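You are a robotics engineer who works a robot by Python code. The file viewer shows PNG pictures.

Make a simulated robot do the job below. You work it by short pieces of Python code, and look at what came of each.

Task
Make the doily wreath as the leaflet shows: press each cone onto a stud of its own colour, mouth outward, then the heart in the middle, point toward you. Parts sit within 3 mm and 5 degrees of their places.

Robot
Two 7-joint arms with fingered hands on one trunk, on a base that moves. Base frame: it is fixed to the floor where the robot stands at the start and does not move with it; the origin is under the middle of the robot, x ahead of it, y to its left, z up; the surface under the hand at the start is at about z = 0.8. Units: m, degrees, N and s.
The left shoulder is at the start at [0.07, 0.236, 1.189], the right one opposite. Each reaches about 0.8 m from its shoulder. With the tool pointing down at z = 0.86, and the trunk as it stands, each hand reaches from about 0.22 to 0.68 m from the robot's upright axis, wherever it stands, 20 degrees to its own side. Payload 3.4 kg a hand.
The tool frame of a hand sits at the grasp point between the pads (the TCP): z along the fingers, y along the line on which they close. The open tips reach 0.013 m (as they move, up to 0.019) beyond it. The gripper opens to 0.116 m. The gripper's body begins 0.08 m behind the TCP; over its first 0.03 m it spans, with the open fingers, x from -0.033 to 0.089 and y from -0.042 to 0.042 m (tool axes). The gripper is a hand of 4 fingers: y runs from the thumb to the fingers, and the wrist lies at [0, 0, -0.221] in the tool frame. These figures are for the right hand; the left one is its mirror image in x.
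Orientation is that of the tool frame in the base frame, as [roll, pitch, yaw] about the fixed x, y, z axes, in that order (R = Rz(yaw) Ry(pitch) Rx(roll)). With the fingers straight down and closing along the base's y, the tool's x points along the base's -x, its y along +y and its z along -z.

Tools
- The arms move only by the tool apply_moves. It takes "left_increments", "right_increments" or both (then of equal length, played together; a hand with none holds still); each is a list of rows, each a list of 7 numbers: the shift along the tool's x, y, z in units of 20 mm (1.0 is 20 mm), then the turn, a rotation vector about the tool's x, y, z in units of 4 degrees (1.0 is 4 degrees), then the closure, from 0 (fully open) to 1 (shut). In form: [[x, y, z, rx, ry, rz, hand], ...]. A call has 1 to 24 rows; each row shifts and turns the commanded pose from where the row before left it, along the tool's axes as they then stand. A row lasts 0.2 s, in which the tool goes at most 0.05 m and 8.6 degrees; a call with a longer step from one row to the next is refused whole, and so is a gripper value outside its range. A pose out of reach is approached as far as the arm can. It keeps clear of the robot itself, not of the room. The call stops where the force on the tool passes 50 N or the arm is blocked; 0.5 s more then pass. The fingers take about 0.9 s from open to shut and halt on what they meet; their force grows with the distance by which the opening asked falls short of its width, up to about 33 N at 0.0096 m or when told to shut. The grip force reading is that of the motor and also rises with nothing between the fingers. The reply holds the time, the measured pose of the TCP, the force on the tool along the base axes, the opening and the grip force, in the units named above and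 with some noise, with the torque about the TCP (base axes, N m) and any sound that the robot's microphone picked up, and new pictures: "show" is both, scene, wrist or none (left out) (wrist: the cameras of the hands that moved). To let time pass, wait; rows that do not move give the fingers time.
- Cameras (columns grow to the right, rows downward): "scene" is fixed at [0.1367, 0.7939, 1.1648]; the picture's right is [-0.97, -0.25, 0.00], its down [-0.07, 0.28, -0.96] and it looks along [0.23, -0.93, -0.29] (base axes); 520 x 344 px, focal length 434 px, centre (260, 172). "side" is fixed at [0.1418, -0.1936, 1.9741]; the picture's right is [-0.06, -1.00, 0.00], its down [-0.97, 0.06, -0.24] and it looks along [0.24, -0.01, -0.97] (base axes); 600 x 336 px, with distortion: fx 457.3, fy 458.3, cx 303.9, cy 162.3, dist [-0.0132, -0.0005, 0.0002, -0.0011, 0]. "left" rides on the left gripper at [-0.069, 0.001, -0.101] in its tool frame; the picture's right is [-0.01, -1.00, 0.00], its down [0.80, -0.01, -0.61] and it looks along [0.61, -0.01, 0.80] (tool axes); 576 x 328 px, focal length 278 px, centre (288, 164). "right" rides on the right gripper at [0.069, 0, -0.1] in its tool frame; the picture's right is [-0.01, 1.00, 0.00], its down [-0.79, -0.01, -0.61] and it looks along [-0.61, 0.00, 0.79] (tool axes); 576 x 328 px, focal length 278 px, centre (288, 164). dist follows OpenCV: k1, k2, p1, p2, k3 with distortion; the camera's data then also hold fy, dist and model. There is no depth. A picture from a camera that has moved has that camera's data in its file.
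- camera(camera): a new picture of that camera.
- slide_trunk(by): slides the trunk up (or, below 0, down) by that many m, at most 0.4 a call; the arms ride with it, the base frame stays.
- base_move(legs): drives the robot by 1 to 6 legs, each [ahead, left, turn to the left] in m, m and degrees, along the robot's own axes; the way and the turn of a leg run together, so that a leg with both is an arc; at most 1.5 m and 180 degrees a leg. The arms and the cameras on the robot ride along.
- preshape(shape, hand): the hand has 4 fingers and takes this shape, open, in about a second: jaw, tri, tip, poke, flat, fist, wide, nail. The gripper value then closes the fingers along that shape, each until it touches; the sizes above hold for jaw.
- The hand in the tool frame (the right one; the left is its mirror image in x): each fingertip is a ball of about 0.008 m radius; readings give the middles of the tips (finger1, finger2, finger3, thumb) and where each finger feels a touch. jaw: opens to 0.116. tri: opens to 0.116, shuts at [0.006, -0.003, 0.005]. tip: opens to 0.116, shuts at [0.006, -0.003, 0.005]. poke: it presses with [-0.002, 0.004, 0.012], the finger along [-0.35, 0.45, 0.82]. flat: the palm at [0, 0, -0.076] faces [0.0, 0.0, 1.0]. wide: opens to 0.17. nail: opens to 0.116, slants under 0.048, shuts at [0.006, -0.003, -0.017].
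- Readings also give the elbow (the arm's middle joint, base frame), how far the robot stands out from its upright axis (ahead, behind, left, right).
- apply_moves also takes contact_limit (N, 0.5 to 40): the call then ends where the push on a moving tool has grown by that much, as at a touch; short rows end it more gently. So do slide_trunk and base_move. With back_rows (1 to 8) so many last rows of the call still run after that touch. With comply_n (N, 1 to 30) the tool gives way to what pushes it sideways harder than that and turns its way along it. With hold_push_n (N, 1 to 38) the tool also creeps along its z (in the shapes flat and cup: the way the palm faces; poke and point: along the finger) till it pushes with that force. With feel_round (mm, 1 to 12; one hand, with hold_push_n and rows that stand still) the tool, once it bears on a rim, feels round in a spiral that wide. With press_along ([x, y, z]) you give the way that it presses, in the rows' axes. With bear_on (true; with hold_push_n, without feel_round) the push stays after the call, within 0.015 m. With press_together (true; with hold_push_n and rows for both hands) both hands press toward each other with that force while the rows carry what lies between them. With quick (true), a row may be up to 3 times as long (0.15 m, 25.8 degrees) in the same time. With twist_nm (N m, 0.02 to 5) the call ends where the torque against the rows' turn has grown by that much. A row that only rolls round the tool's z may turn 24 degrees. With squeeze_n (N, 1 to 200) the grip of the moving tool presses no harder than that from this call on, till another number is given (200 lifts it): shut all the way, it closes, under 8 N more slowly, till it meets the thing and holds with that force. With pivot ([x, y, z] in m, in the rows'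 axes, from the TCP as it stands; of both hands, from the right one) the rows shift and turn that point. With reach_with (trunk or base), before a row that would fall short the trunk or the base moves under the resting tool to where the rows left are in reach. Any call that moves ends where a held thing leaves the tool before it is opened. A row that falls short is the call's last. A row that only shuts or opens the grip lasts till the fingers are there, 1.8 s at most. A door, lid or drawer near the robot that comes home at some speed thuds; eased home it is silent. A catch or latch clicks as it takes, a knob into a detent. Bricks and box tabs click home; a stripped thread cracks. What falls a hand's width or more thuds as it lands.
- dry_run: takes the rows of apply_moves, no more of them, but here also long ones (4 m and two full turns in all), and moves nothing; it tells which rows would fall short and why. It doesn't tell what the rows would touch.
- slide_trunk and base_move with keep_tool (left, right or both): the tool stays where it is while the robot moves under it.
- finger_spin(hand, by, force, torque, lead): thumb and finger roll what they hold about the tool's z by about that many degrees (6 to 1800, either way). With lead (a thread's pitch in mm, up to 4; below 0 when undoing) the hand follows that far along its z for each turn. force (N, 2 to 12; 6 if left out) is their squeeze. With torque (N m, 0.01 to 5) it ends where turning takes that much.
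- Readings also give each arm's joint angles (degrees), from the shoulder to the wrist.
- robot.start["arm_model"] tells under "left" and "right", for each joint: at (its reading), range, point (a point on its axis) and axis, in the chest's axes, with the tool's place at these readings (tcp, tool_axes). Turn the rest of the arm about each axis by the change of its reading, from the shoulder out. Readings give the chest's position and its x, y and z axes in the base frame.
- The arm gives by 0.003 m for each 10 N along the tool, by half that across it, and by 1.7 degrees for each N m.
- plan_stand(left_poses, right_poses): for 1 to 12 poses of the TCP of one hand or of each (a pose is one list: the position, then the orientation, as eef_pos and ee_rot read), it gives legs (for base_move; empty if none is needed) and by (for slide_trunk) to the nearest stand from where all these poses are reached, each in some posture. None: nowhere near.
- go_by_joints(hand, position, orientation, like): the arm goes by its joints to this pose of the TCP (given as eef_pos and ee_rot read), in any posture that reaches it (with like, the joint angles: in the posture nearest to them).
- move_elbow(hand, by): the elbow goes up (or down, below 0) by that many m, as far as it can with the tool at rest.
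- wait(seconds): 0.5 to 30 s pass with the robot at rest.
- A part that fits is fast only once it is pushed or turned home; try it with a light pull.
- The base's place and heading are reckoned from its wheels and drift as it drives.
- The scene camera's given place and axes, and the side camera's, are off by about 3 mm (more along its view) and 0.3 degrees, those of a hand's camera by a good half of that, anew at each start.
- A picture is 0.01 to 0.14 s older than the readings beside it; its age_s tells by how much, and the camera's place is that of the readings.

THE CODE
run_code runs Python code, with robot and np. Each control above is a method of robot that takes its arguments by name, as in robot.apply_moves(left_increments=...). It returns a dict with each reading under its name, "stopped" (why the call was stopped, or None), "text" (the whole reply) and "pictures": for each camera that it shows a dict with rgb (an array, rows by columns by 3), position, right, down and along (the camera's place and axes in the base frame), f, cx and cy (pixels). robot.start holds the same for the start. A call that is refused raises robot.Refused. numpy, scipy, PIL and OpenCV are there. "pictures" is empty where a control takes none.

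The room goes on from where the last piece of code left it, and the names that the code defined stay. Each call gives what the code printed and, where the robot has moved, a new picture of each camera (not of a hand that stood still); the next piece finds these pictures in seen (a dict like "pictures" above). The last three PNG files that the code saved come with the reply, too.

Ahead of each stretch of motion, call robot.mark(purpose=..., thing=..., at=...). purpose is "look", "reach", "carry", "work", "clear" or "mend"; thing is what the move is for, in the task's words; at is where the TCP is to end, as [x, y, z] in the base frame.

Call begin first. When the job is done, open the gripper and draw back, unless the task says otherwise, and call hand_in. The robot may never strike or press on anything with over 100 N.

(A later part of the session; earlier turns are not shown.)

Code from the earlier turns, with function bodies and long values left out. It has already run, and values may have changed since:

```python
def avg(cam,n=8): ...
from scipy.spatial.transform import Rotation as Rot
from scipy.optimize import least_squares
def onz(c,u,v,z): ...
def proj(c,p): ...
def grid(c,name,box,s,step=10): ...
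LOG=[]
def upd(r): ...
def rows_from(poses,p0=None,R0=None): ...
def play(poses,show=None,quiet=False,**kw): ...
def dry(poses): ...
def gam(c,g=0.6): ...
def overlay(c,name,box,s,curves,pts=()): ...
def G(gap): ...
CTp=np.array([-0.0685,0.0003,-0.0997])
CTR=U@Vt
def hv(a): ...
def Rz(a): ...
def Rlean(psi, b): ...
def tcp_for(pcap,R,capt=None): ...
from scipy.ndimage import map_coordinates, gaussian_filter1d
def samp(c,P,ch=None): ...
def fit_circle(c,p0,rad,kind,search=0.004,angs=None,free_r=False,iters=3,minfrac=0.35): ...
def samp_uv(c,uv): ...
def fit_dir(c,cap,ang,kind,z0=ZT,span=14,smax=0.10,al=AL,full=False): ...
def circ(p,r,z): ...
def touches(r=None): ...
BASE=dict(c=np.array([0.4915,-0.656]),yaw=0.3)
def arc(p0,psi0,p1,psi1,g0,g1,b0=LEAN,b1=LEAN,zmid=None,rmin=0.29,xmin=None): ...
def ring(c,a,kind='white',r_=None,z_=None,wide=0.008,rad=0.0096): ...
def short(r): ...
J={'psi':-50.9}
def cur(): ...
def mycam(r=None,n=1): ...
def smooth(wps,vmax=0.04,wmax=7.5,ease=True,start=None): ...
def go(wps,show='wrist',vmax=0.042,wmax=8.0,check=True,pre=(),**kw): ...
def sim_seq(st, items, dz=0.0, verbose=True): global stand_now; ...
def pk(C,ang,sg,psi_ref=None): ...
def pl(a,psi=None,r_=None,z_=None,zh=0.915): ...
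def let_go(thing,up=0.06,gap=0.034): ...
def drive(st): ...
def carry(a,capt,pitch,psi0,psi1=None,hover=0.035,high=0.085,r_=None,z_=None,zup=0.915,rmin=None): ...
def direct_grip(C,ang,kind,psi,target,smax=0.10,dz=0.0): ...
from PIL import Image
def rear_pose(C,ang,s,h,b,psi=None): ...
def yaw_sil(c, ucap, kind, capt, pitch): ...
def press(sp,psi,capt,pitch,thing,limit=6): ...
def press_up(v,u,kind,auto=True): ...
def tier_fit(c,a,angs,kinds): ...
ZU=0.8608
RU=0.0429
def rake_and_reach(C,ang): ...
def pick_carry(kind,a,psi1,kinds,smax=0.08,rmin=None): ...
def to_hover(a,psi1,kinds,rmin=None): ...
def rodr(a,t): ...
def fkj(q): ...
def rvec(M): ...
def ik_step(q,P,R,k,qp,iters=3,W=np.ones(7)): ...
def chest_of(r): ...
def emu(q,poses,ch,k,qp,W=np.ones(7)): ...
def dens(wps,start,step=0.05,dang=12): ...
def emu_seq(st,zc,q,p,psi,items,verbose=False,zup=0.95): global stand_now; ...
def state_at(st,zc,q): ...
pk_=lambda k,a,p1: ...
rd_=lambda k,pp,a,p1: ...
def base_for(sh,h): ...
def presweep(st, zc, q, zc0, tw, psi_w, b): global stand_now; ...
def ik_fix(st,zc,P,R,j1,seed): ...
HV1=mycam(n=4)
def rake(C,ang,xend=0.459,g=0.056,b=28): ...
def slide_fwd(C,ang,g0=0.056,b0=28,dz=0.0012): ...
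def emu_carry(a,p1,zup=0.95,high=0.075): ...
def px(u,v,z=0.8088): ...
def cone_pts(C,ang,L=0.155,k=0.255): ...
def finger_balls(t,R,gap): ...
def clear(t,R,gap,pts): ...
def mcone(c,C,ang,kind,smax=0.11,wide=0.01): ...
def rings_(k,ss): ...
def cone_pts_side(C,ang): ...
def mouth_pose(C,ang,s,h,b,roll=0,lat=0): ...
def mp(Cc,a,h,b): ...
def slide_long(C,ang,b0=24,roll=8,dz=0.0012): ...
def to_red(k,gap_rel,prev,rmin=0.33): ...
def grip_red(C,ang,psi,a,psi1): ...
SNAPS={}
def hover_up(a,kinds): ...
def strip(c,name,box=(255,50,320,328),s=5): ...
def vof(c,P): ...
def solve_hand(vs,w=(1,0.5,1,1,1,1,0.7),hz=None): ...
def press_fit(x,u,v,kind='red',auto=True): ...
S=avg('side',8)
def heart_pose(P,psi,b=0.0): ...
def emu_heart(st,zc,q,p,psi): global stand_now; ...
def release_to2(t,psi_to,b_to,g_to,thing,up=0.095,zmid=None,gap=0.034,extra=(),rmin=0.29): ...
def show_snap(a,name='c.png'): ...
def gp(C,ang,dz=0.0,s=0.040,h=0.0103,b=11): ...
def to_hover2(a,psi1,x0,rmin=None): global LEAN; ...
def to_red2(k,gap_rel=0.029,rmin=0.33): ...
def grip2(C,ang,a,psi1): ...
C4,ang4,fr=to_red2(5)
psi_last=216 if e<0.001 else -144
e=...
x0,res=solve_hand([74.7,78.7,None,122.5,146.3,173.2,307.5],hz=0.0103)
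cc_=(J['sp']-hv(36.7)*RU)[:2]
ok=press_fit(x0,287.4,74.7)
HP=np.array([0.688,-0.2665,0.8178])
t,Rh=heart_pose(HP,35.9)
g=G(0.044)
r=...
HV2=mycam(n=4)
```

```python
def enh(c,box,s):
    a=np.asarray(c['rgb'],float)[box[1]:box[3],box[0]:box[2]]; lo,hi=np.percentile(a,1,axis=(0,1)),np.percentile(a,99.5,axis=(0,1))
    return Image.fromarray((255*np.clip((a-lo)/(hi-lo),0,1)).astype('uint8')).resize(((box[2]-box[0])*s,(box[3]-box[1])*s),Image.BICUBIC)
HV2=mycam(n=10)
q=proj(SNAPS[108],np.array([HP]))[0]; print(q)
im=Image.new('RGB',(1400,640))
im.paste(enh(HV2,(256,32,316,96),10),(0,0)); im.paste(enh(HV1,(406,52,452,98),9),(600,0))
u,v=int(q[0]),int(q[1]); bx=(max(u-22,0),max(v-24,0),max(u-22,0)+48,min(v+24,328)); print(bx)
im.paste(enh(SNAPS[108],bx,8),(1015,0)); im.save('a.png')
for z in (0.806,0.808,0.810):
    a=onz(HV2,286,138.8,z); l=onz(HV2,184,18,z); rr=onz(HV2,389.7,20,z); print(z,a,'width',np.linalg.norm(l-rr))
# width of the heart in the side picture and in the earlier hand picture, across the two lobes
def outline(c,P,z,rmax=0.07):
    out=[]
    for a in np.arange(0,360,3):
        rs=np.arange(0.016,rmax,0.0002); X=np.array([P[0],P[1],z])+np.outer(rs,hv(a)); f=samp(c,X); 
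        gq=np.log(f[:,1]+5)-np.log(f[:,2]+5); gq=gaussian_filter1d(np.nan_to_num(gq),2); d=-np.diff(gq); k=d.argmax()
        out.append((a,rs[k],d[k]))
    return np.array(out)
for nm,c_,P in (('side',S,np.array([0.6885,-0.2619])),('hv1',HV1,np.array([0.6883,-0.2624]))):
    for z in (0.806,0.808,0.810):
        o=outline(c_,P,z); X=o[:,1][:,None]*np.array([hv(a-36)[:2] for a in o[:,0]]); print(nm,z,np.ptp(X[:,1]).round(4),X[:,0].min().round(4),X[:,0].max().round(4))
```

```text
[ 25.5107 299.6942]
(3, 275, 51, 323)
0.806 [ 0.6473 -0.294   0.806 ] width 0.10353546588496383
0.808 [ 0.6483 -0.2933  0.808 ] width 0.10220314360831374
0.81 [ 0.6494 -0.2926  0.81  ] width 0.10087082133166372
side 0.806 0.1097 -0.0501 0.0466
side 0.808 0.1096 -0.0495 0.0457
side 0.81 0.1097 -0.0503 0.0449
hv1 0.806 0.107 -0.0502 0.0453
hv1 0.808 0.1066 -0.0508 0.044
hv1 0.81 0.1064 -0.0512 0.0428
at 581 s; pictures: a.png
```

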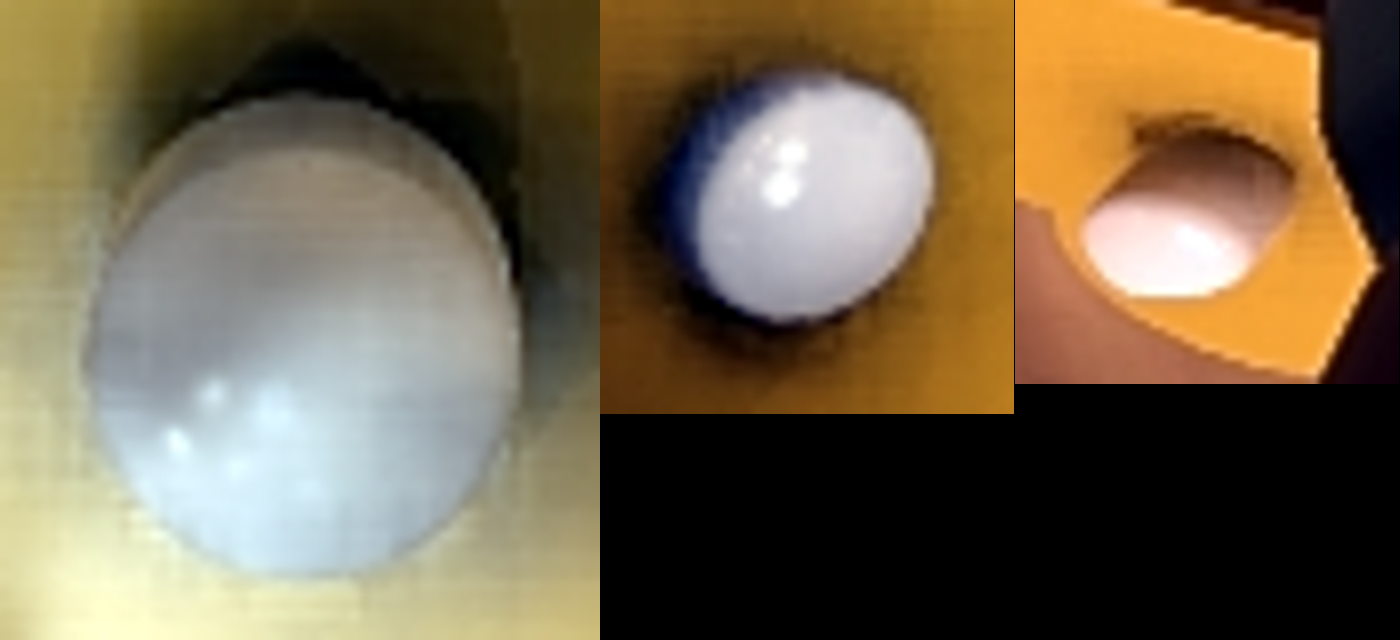

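```python
zk=0.8178
kf=onz(HV2,286.3,46.6,zk); kr=onz(HV2,286.3,89.8,zk); K=(kf+kr)/2; print('knob',K,np.linalg.norm(kf-kr))
pt=onz(HV2,286,138.8,0.8078); e1=onz(HV2,232,96,0.8078); e2=onz(HV2,341,96,0.8078)
d1=np.degrees(np.arctan2(*(pt-K)[[1,0]])); m=(e1-pt)/np.linalg.norm(e1-pt)+(e2-pt)/np.linalg.norm(e2-pt); d2=np.degrees(np.arctan2(-m[1],-m[0])); print('point dir',d1,d2,np.linalg.norm((pt-K)[:2]))
hdir=(d1+d2)/2; psiH=hdir+180
Rh=Rlean(psiH,0); t=np.array([K[0],K[1],0.8168])-Rh@np.array([-0.019,0.0007,0.0045]); print(t,cur()[0])
g=G(0.036)
robot.mark(purpose='reach',thing='heart',at=list(map(float,t)))
r=play([(t+[0,0,0.028],Rh,G(0.04)),(t+[0,0,0.014],Rh,g),(t+[0,0,0.005],Rh,g),(t,Rh,g),(t,Rh,1.0),(t,Rh,1.0),(t,Rh,1.0)],squeeze_n=6,show='wrist',quiet=True); short(r); print(r['left_fingertips'])
J['psi']=psiH
HV3=mycam(n=4); grid(gam(HV3),'a.png',(140,0,440,260),3.6,10)
```

```text
knob [ 0.6877 -0.2647  0.8178] 0.022270517394961175
point dir -144.0157948639265 -143.8108971405348 0.04881876707447322
[ 0.6728 -0.2764  0.8213] [ 0.6721 -0.277   0.8621]
t 583.1 None [ 0.6737 -0.2782  0.824 ] psi 35.7 F [1.1, -2.0, 7.2] gap 0.0149 grip 0.0 touch [[-0.0189, 0.0143, 0.0056], [0.0143, 0.0197, 0.0135], [0.016, -0.012, 0.0147], [-0.0171, -0.014, 0.0121]] []
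[[-0.0193, 0.02, 0.0044], [0.0191, 0.0188, 0.0045], [0.0191, -0.011, 0.0044], [-0.0191, -0.0141, 0.0054]]
at 583 s; pictures: scene, left, side, a.png
```

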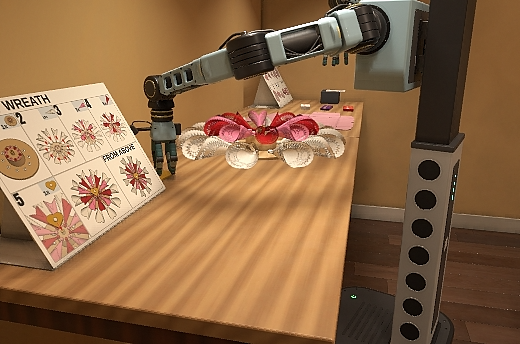

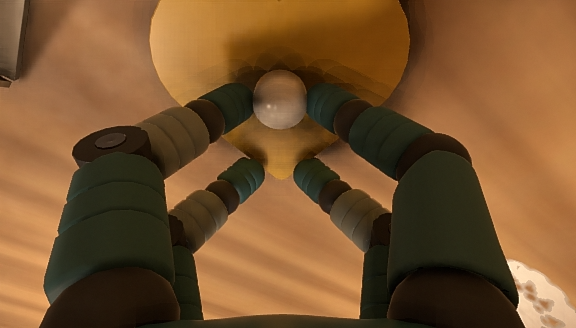

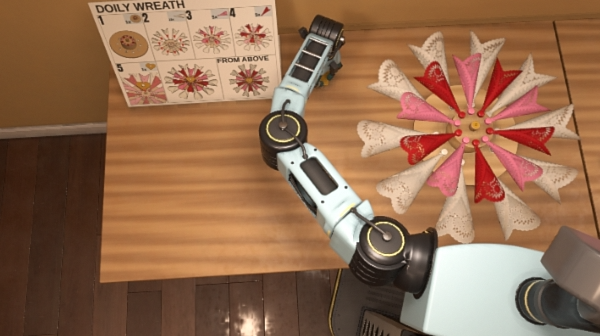

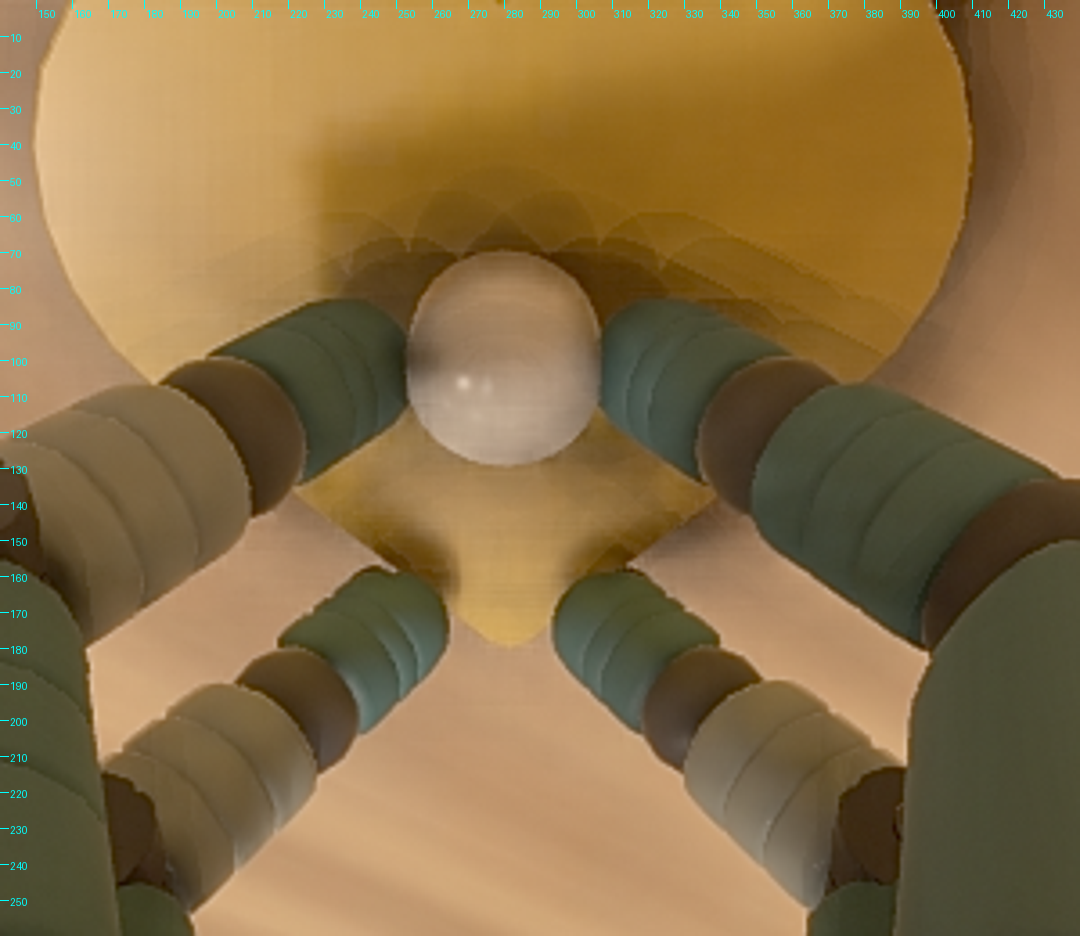

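```python
p,R=cur(); f0=np.array([-0.019,0,0.0045]); Pf=p+R@f0
R2=R@Rot.from_euler('y',2.5,degrees=True).as_matrix()
t2=Pf+R@np.array([0,0.002,0])+[0,0,0.0019]-R2@f0
r=play([(t2,R2,1.0)]*3,squeeze_n=4,show='wrist',quiet=True); short(r); print(r['left_fingertips'],r['left_ee_rot'])
HV3=mycam(n=4); grid(gam(HV3),'a.png',(140,0,440,260),3.6,10)
```

```text
t 584.1 None [ 0.6727 -0.2742  0.8235] psi 35.9 F [0.2, -0.7, -0.1] gap 0.0149 grip 3.8 touch [[-0.0189, 0.0137, 0.0044], None, None, [-0.0189, -0.0093, 0.0053]] []
[[-0.019, 0.0185, 0.0036], [0.0185, 0.0117, 0.0028], [0.0192, -0.0027, 0.0017], [-0.019, -0.0151, 0.0039]] [-179.5, -1.9, -144.1]
at 584 s; pictures: scene, left, side, a.png
```

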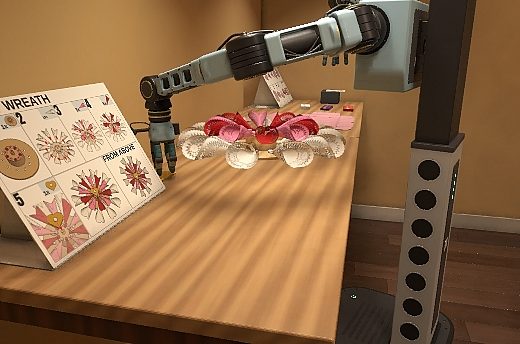

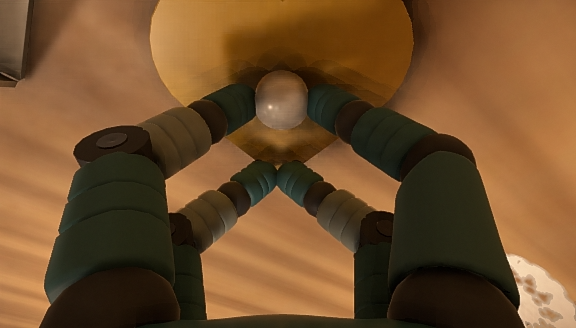

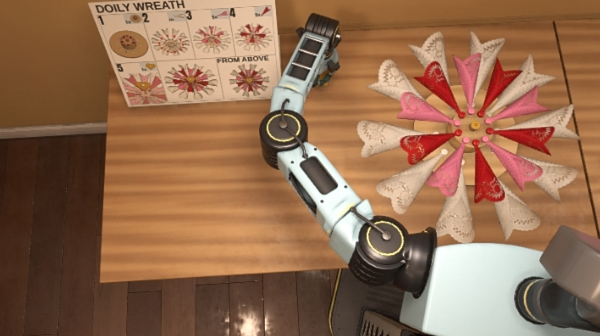

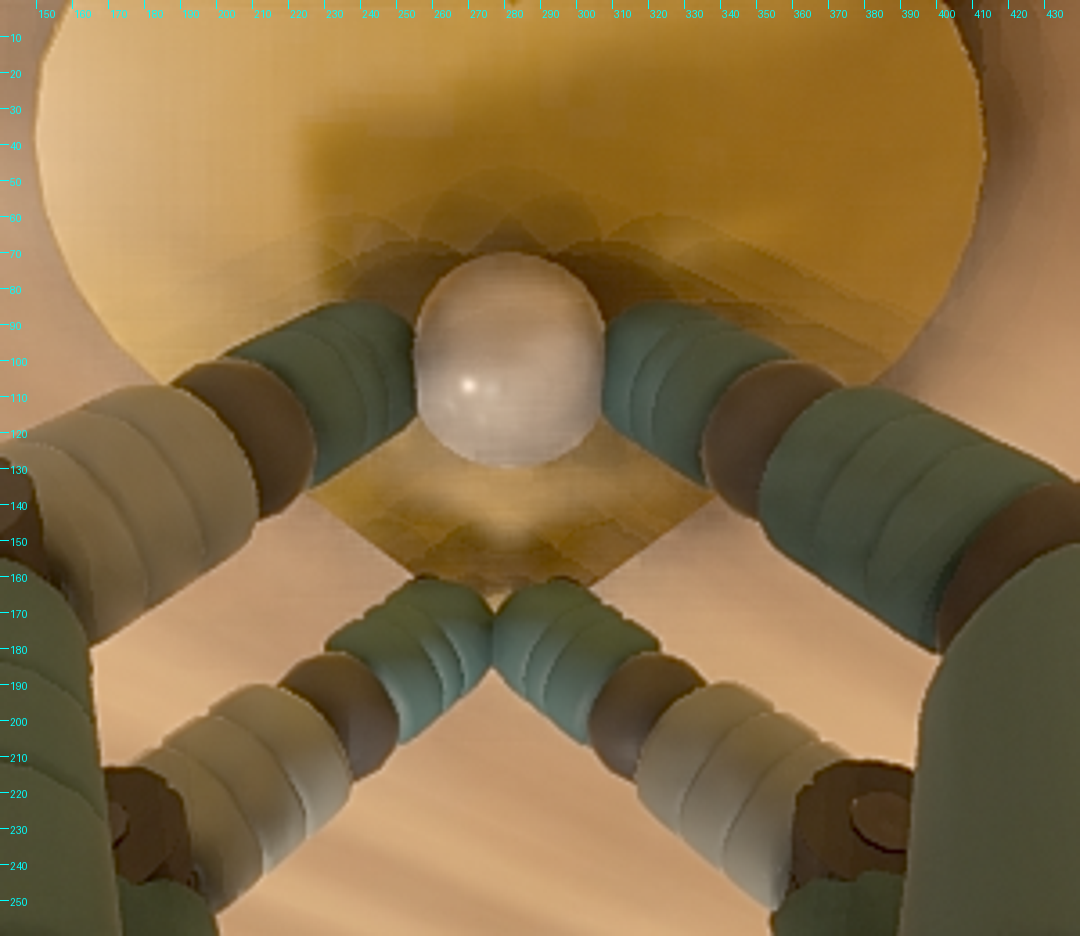

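```python
def heart_model(a=0.06,xp=0.0503):
    h=a/np.sqrt(2); pts=[];ns=[]
    for sg in (1,-1):
        for f in np.linspace(0.08,1,16): pts.append([xp-f*h,sg*f*h,0]); ns.append([0.7071,sg*0.7071,0])
        cx,cy=xp-1.5*h,sg*0.5*h
        for th_ in np.radians(np.linspace(50,200,30)): pts.append([cx+a/2*np.cos(th_),cy+sg*a/2*np.sin(th_),0]); ns.append([np.cos(th_),sg*np.sin(th_),0])
    return np.array(pts),np.array(ns)
HM,HN=heart_model()
def goldf(f): return np.log(f[...,1]+5)-np.log(f[...,2]+5)
def heart_fit(c,x0,show=None,fix_tilt=False,rng=5):
    # x = knob foot (3), yaw of the point, tilts about the heart's y and x, all in the frame of c
    x=np.array(x0,float)
    def pose(x): return x[:3],Rz(x[3])@Rot.from_euler('yx',[x[4],x[5]],degrees=True).as_matrix()
    for it in range(3):
        P,Q=pose(x); uv=proj(c,P+HM@Q.T); un=proj(c,P+(HM+HN*0.001)@Q.T)-uv; un/=np.linalg.norm(un,axis=1)[:,None]
        ts=np.arange(-rng,rng+0.01,0.25) if it==0 else np.arange(-3,3.01,0.25); E=[];I=[]
        for i in range(len(uv)):
            q_=uv[i]+np.outer(ts,un[i])
            if q_[:,1].min()<1 or q_[:,1].max()>c['rgb'].shape[0]-2 or q_[:,0].min()<1 or q_[:,0].max()>c['rgb'].shape[1]-2: continue
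            f=samp_uv(c,q_)
            if (f[:,0]<f[:,1]*1.08).any(): continue
            gq=gaussian_filter1d(goldf(f),2); d=-np.gradient(gq); k=d.argmax()
            if gq[:3].mean()-gq[-3:].mean()>0.18 and 1<k<len(ts)-2: E.append(q_[k]); I.append(i)
        E=np.array(E); I=np.array(I)
        def res(x):
            P,Q=pose(x); r_=((proj(c,P+HM[I]@Q.T)-E)*un[I]).sum(1)
            return np.r_[r_,(x[4:]-np.array(x0)[4:])*(10 if fix_tilt else 0.1)]
        s=least_squares(res,x,x_scale=[1e-3]*3+[1]*3,loss='soft_l1',f_scale=0.5); x=s.x
    if show:
        P,Q=pose(x); overlay(gam(c),show,(100,0,476,260),3,[P+HM[:46]@Q.T,P+HM[46:]@Q.T,P+(np.array([hv(a) for a in range(0,361,10)])*0.011+[0,0,0.01])@Q.T])
    return x,len(I),float(np.sqrt(np.mean(s.fun[:-2]**2)))
def level_cam(rgb,b):
    R=Rlean(0,b); return dict(position=R@CTp,right=R@CTR[:,0],down=R@CTR[:,1],along=R@CTR[:,2],f=278.2,cx=288.,cy=164.,rgb=rgb)
print('on table, hover',heart_fit(HV2,[K[0],K[1],0.8078,-144,0,0]))
xa=heart_fit(level_cam(HV3['rgb'],-2.0),[0.0185,0.002,-0.0152,180,0,0]); print('in hand, on table',xa)
def held_ok():
    T_=touches(); return T_[0] is not None and T_[3] is not None
robot.mark(purpose='carry',thing='heart',at=[float(BASE['c'][0]-0.019),float(BASE['c'][1]),0.904])
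p,R=cur()
r=play([(p+[0,0,h],R,1.0) for h in (0.003,0.009,0.018,0.028,0.034)],show='wrist',quiet=True); short(r)
HV4=mycam(n=4); xb=heart_fit(level_cam(HV4['rgb'],-2.0),xa[0],show='a.png'); print('lifted',xb)
```

```text
on table, hover (array([   0.6894,   -0.2639,    0.8121, -144.2995,   -0.8216,   -0.6884]), 50, 0.35012065905879747)
in hand, on table (array([  0.0206,   0.0052,  -0.013 , 183.3771,   0.6103,   6.914 ]), 37, 0.9698041552048813)
t 585.7 None [ 0.6728 -0.2733  0.8567] psi 35.9 F [0.0, 0.4, -0.6] gap 0.0145 grip 3.8 touch [[-0.0188, 0.013, 0.0051], None, None, [-0.0191, -0.0079, 0.0048]] []
lifted (array([  0.0194,   0.0025,  -0.0155, 179.1351,  -2.9164,   1.1808]), 29, 0.32733861047553947)
at 586 s; pictures: scene, left, side, a.png
```

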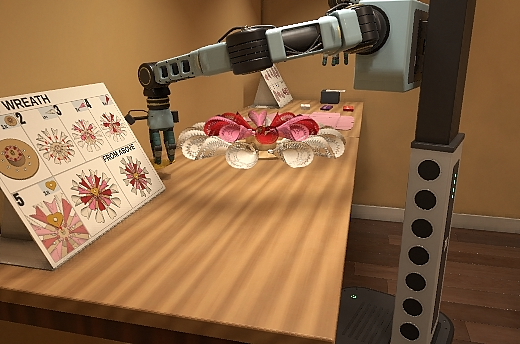

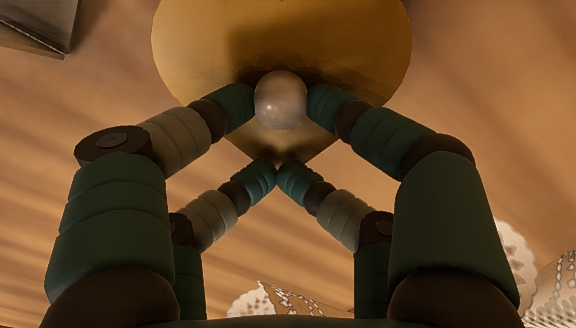

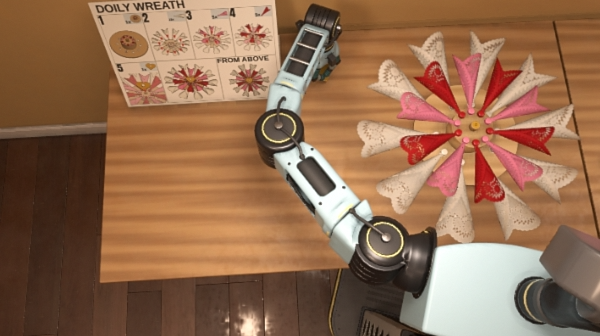

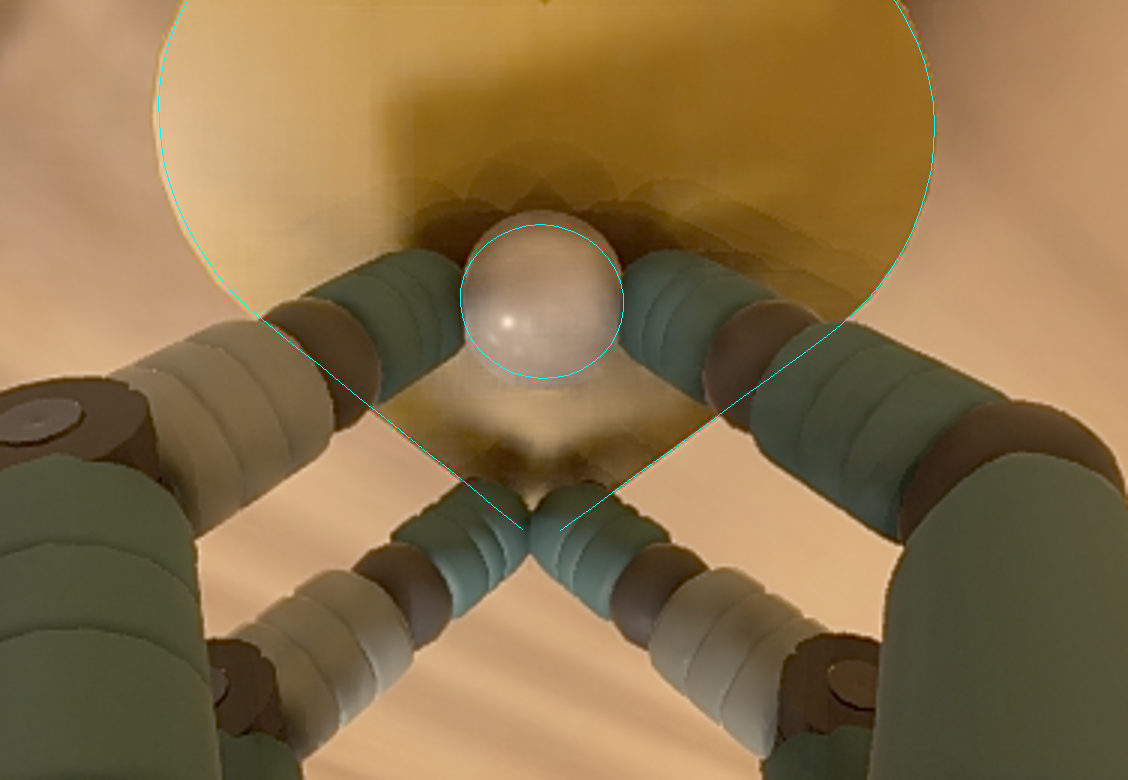

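```python
BH=-2.0; SOCK=Rlean(0,BH).T@np.array([0.0192,0.0026,-0.0227]); print(SOCK)
psiP=BASE['yaw']+0.3; Rp=Rlean(psiP,BH)
look=tcp_for(np.array([BASE['c'][0]+0.008,BASE['c'][1]+0.092,0.930]),Rp,SOCK)
p,R=cur(); top=np.array([p[0]-0.01,p[1]-0.015,0.935])
wps=[(p+[0,0,0.04],R,1.0)]+[(top,R,1.0)]+arc(top+[0,0,0.02],J['psi'],look,psiP,1.0,1.0,b0=BH,b1=BH)
r=go(wps,vmax=0.036); J['psi']=psiP; assert held_ok()
c=mycam(n=4); HV5=c
print(heart_fit(level_cam(c['rgb'],BH),[0.0194,0.0025,-0.0155,179.5,0,0],fix_tilt=True))
grid(gam(c),'a.png',(360,0,576,150),5,10)
```

```text
[-0.02    0.0026  0.022 ]
13 rows t 588.9 None [ 0.4778 -0.568   0.9515] psi 1.4 F [0.1, 0.0, 0.5] gap 0.0144 grip 4.5 touch [[-0.0188, 0.0131, 0.0046], None, None, [-0.0188, -0.0079, 0.0058]] []
(array([  0.0188,   0.0022,  -0.015 , 179.1452,  -0.023 ,   0.0005]), 40, 1.0305437024197037)
at 589 s; pictures: scene, left, side, a.png
```

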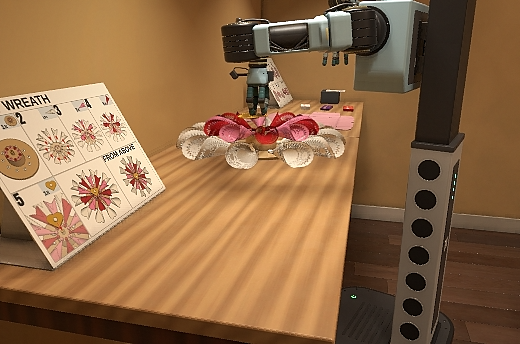

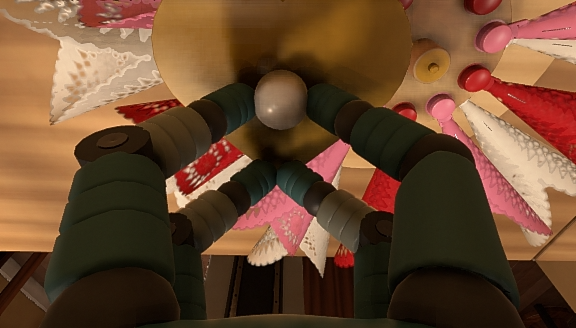

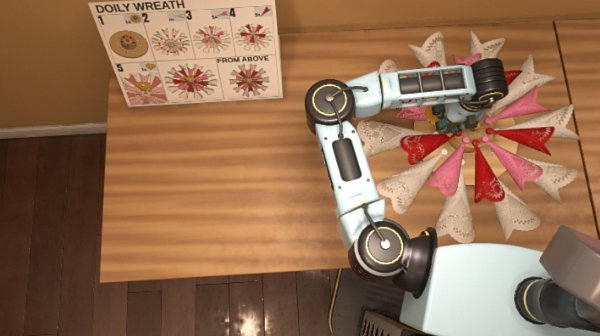

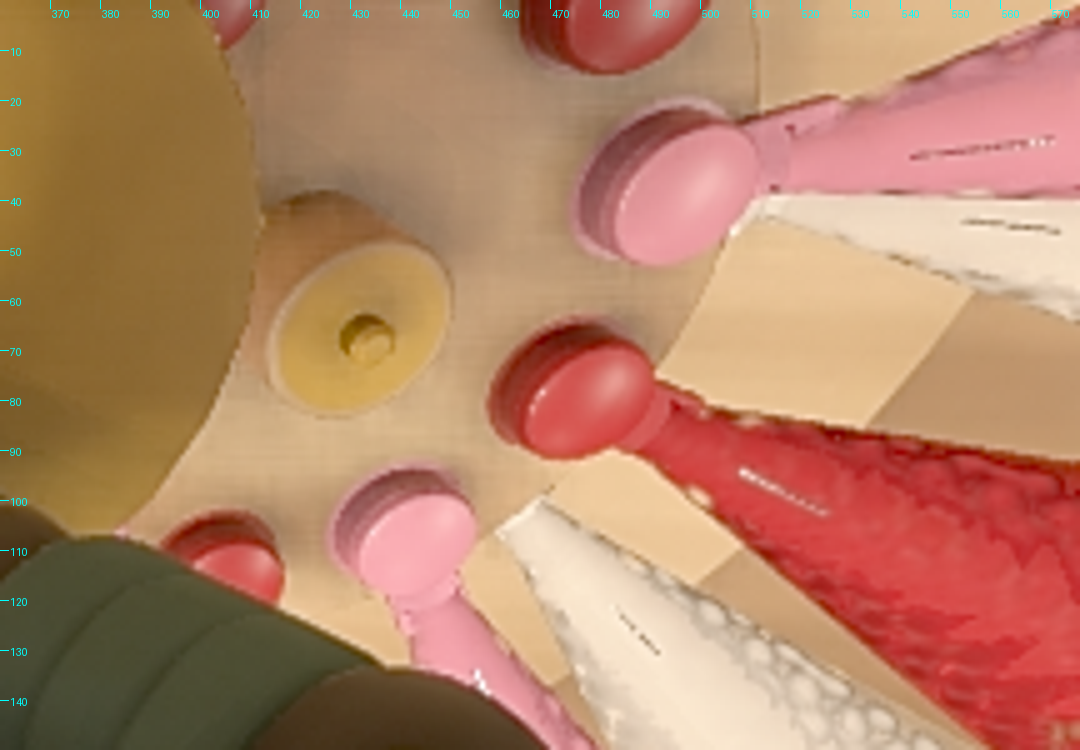

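```python
for z in (0.879,0.881,0.883):
    g0=onz(c,432,66,z); f=fit_circle(c,g0,0.0097,'gold',search=0.0012); print(z,g0,f and {k:np.round(v,4) for k,v in f.items() if np.size(v)<5})
for b,k in ((216,'pink'),(252,'red'),(288,'pink')):
    f=ring(c,b,k,RU,ZU,rad=0.0097)
    if f: print(b,round(float(f['frac']),2),round(f['rms'],2),'->',f['p']-hv(b+BASE['yaw'])*RU)
print(BASE)
g0=onz(c,432,66,0.881)
overlay(gam(c),'a.png',(380,0,540,130),7,[circ(g0,0.0097,0.881),circ(g0,0.011,0.881),circ(g0,0.011,ZU)]+[circ(g0+hv(b+0.7)*RU,0.0097,ZU) for b in (180,216,252,288,324)])
```

```text
0.879 [ 0.4914 -0.656   0.879 ] {'p': array([ 0.4909, -0.6562,  0.879 ]), 'r': np.float64(0.0097), 'frac': np.float64(1.0), 'rms': np.float64(0.1274)}
0.881 [ 0.4921 -0.6549  0.881 ] {'p': array([ 0.4916, -0.6552,  0.881 ]), 'r': np.float64(0.0097), 'frac': np.float64(0.9861), 'rms': np.float64(0.213)}
0.883 [ 0.4928 -0.6539  0.883 ] {'p': array([ 0.4925, -0.6542,  0.883 ]), 'r': np.float64(0.0097), 'frac': np.float64(0.625), 'rms': np.float64(0.2157)}
216 0.65 0.12 -> [ 0.4918 -0.655   0.8608]
252 0.28 0.15 -> [ 0.4887 -0.6587  0.8608]
288 0.67 0.11 -> [ 0.4916 -0.655   0.8608]
{'c': array([ 0.4901, -0.6531]), 'yaw': 0.7}
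at 589 s; pictures: a.png
```

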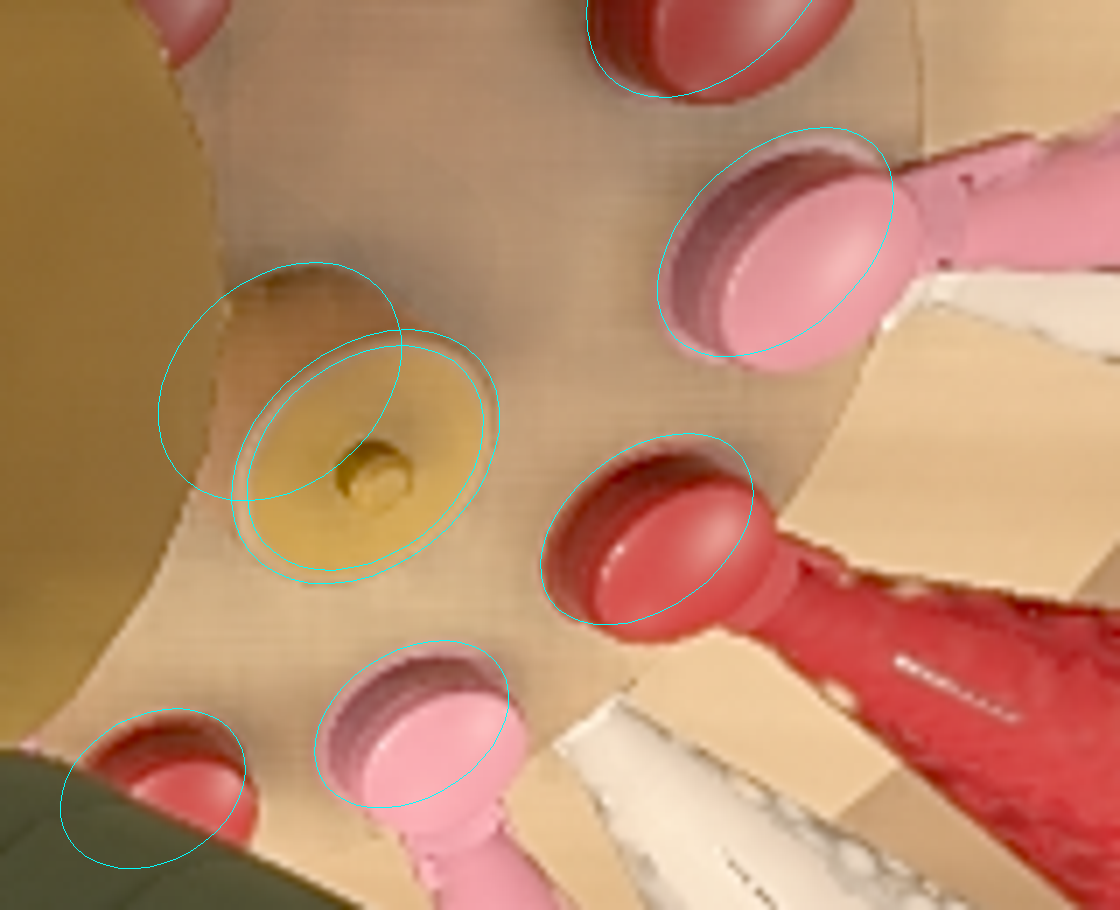

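```python
POST=np.array([0.4917,-0.6551,0.881]); SOCK=Rlean(0,BH).T@np.array([0.0191,0.0024,-0.0227]); psiP=1.3; Rp=Rlean(psiP,BH)
wps=[(tcp_for(POST+np.array(d),Rp,SOCK),Rp,1.0) for d in ((0.003,0.045,0.045),(0.001,0.012,0.032),(0,0,0.018))]
ps=smooth(wps,vmax=0.03)
hs=[0.014,0.010,0.0075,0.0055,0.004,0.0025,0.001,-0.0005,-0.002]
pp=[(tcp_for(POST+[0,0,h],Rp,SOCK),Rp,1.0) for h in hs]
t=dry(ps+pp); assert 'every row' in t,t
r=play(ps,quiet=True); short(r); assert not r['stopped']
robot.mark(purpose='work',thing='heart',at=list(map(float,tcp_for(POST,Rp,SOCK))))
# the press goes on from the commanded pose, so that the noise of a new reading does not enter
r=upd(robot.apply_moves(left_increments=rows_from(pp,ps[-1][0],ps[-1][1]),contact_limit=6,show='wrist')); LOG.append(r); short(r)
p,R=cur(); print('socket-post mm',(p+R@SOCK-POST)*1000)
c=mycam(n=4); print(heart_fit(level_cam(c['rgb'],BH),[0.0194,0.0025,-0.0155,179.5,0,0],fix_tilt=True))
```

```text
t 590.5 None [ 0.4718 -0.6565  0.9217] psi 0.9 F [-0.1, -0.1, -0.5] gap 0.0144 grip 3.8 touch [[-0.0182, 0.0136, 0.0049], None, None, [-0.0187, -0.0081, 0.0052]] []
t 592.9 stopped in row 9 (left hand): the force on the tool changed by as much as was asked; the commanded pose now lies on the row's line, as far along as the tool got [ 0.4732 -0.6562  0.9074] psi 0.9 F [-1.3, 1.4, 1.6] gap 0.015 grip 4.2 touch [[-0.0192, 0.0148, 0.0068], None, None, [-0.0189, -0.009, 0.005]] ['heard: snap']
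socket-post mm [0.559  1.6766 2.8576]
(array([  0.0203,   0.003 ,  -0.0143, 178.1461,  -0.001 ,   0.0028]), 35, 0.8351947898216876)
at 593 s; pictures: scene, left, side
```

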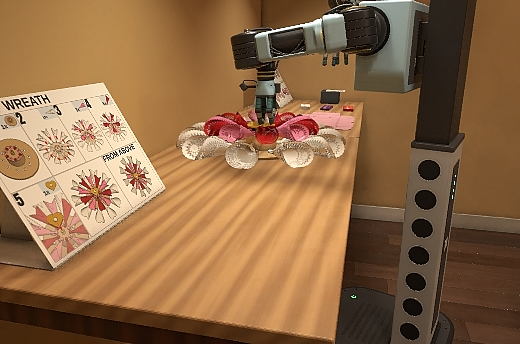

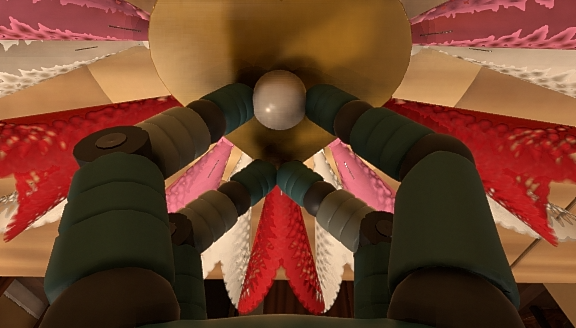

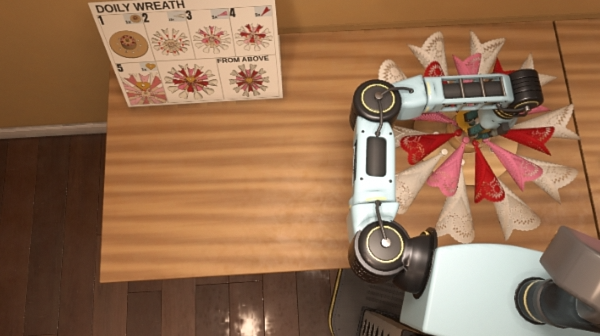

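```python
p,R=cur(); robot.mark(purpose='clear',thing='heart',at=list(map(float,p+[0,0,0.055])))
r=play([(p+[0,0,0.0008],R,G(0.03)),(p+[0,0,0.003],R,G(0.04)),(p+[0,0,0.012],R,G(0.046)),(p+[0,0,0.035],R,G(0.06)),(p+[0,0,0.055],R,G(0.075))],show='wrist',quiet=True); short(r)
c=mycam(n=4); HV6=c
x,n_,e=heart_fit(c,[POST[0],POST[1],0.892,180.5,0,0],show='a.png',rng=7); print(x,n_,e)
print('red cone facing me',fit_dir(c,POST+hv(180.7)*RU,180.7,'red',z0=ZU,span=8,smax=0.12))
```

```text
t 595.1 None [ 0.4735 -0.6564  0.9594] psi 0.9 F [0.5, 0.2, -0.7] gap 0.0726 grip 0.2 touch [None, None, None, None] []
[  0.4931  -0.654    0.8926 179.8026   1.5197  -1.0632] 48 0.5993539257819273
red cone facing me (np.float64(179.95), 0.4901895171898377)
at 595 s; pictures: scene, left, side, a.png
```

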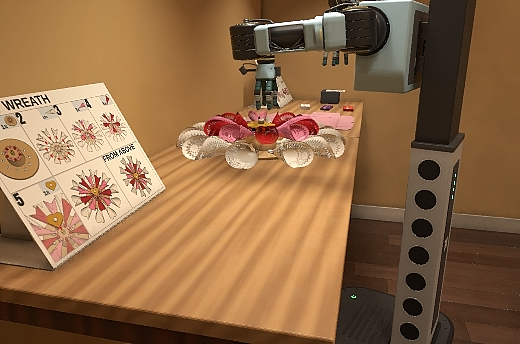

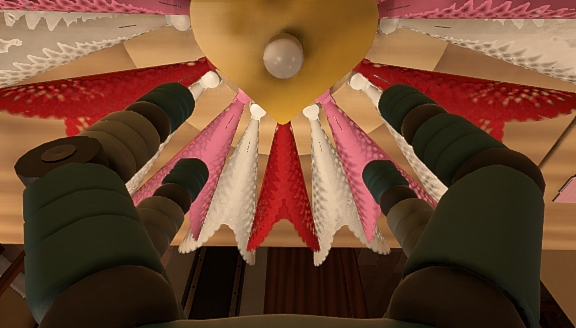

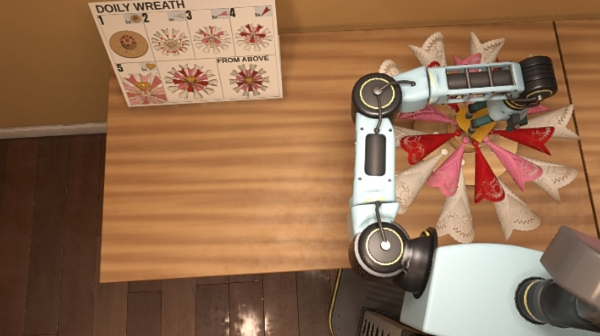

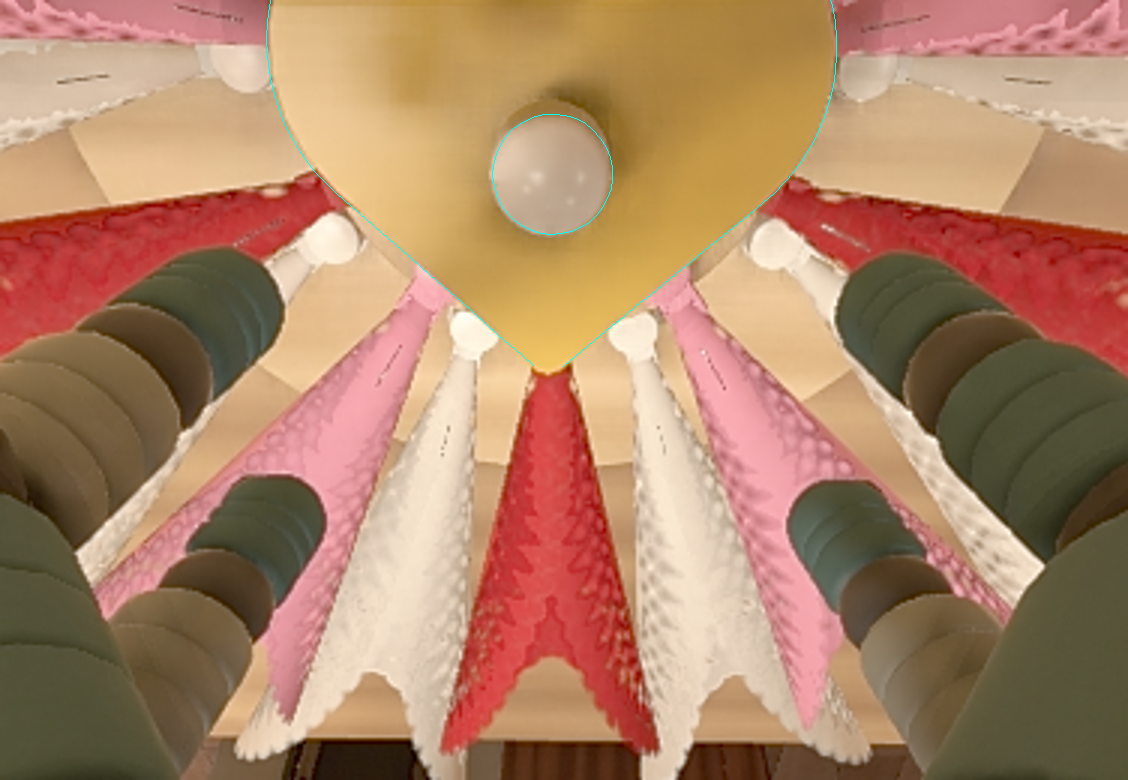

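```python
p,R=cur(); end=np.array([0.46,-0.24,0.99])
robot.mark(purpose='clear',thing='doily wreath',at=list(map(float,end)))
r=go([(p+[0,0.03,0.02],R,G(0.09)),(np.array([0.485,-0.45,0.99]),Rlean(12,0),0.0),(end,Rlean(25,0),0.0)])
S=avg('side',10); SCN=avg('scene',6)
# centre of the wreath in the side camera's own frame
f=fit_circle(S,onz(S,*proj(S,np.array([[0.4905,-0.650,0.901]]))[0],0.901),0.011,'white',search=0.008); print(f and (f['p'],f['frac']))
Image.fromarray(np.clip(S['rgb'],0,255).astype('uint8')).crop((345,15,600,260)).resize((1148,1102),Image.LANCZOS).save('a.png')
Image.fromarray(np.clip(SCN['rgb'],0,255).astype('uint8')).crop((165,85,365,185)).resize((1300,650),Image.LANCZOS).save('b.png')
Image.fromarray(np.clip(S['rgb'],0,255).astype('uint8')).crop((85,0,290,110)).resize((1230,660),Image.LANCZOS).save('c.png')
```

```text
12 rows t 598.1 None [ 0.4575 -0.2386  0.989 ] psi 25.2 F [-0.5, 0.0, -0.8] gap 0.1151 grip 0.0 touch [None, None, None, None] []
(array([ 0.4871, -0.6497,  0.901 ]), np.float64(0.4861111111111111))
at 598 s; pictures: scene, left, side, a.png, b.png, c.png
```

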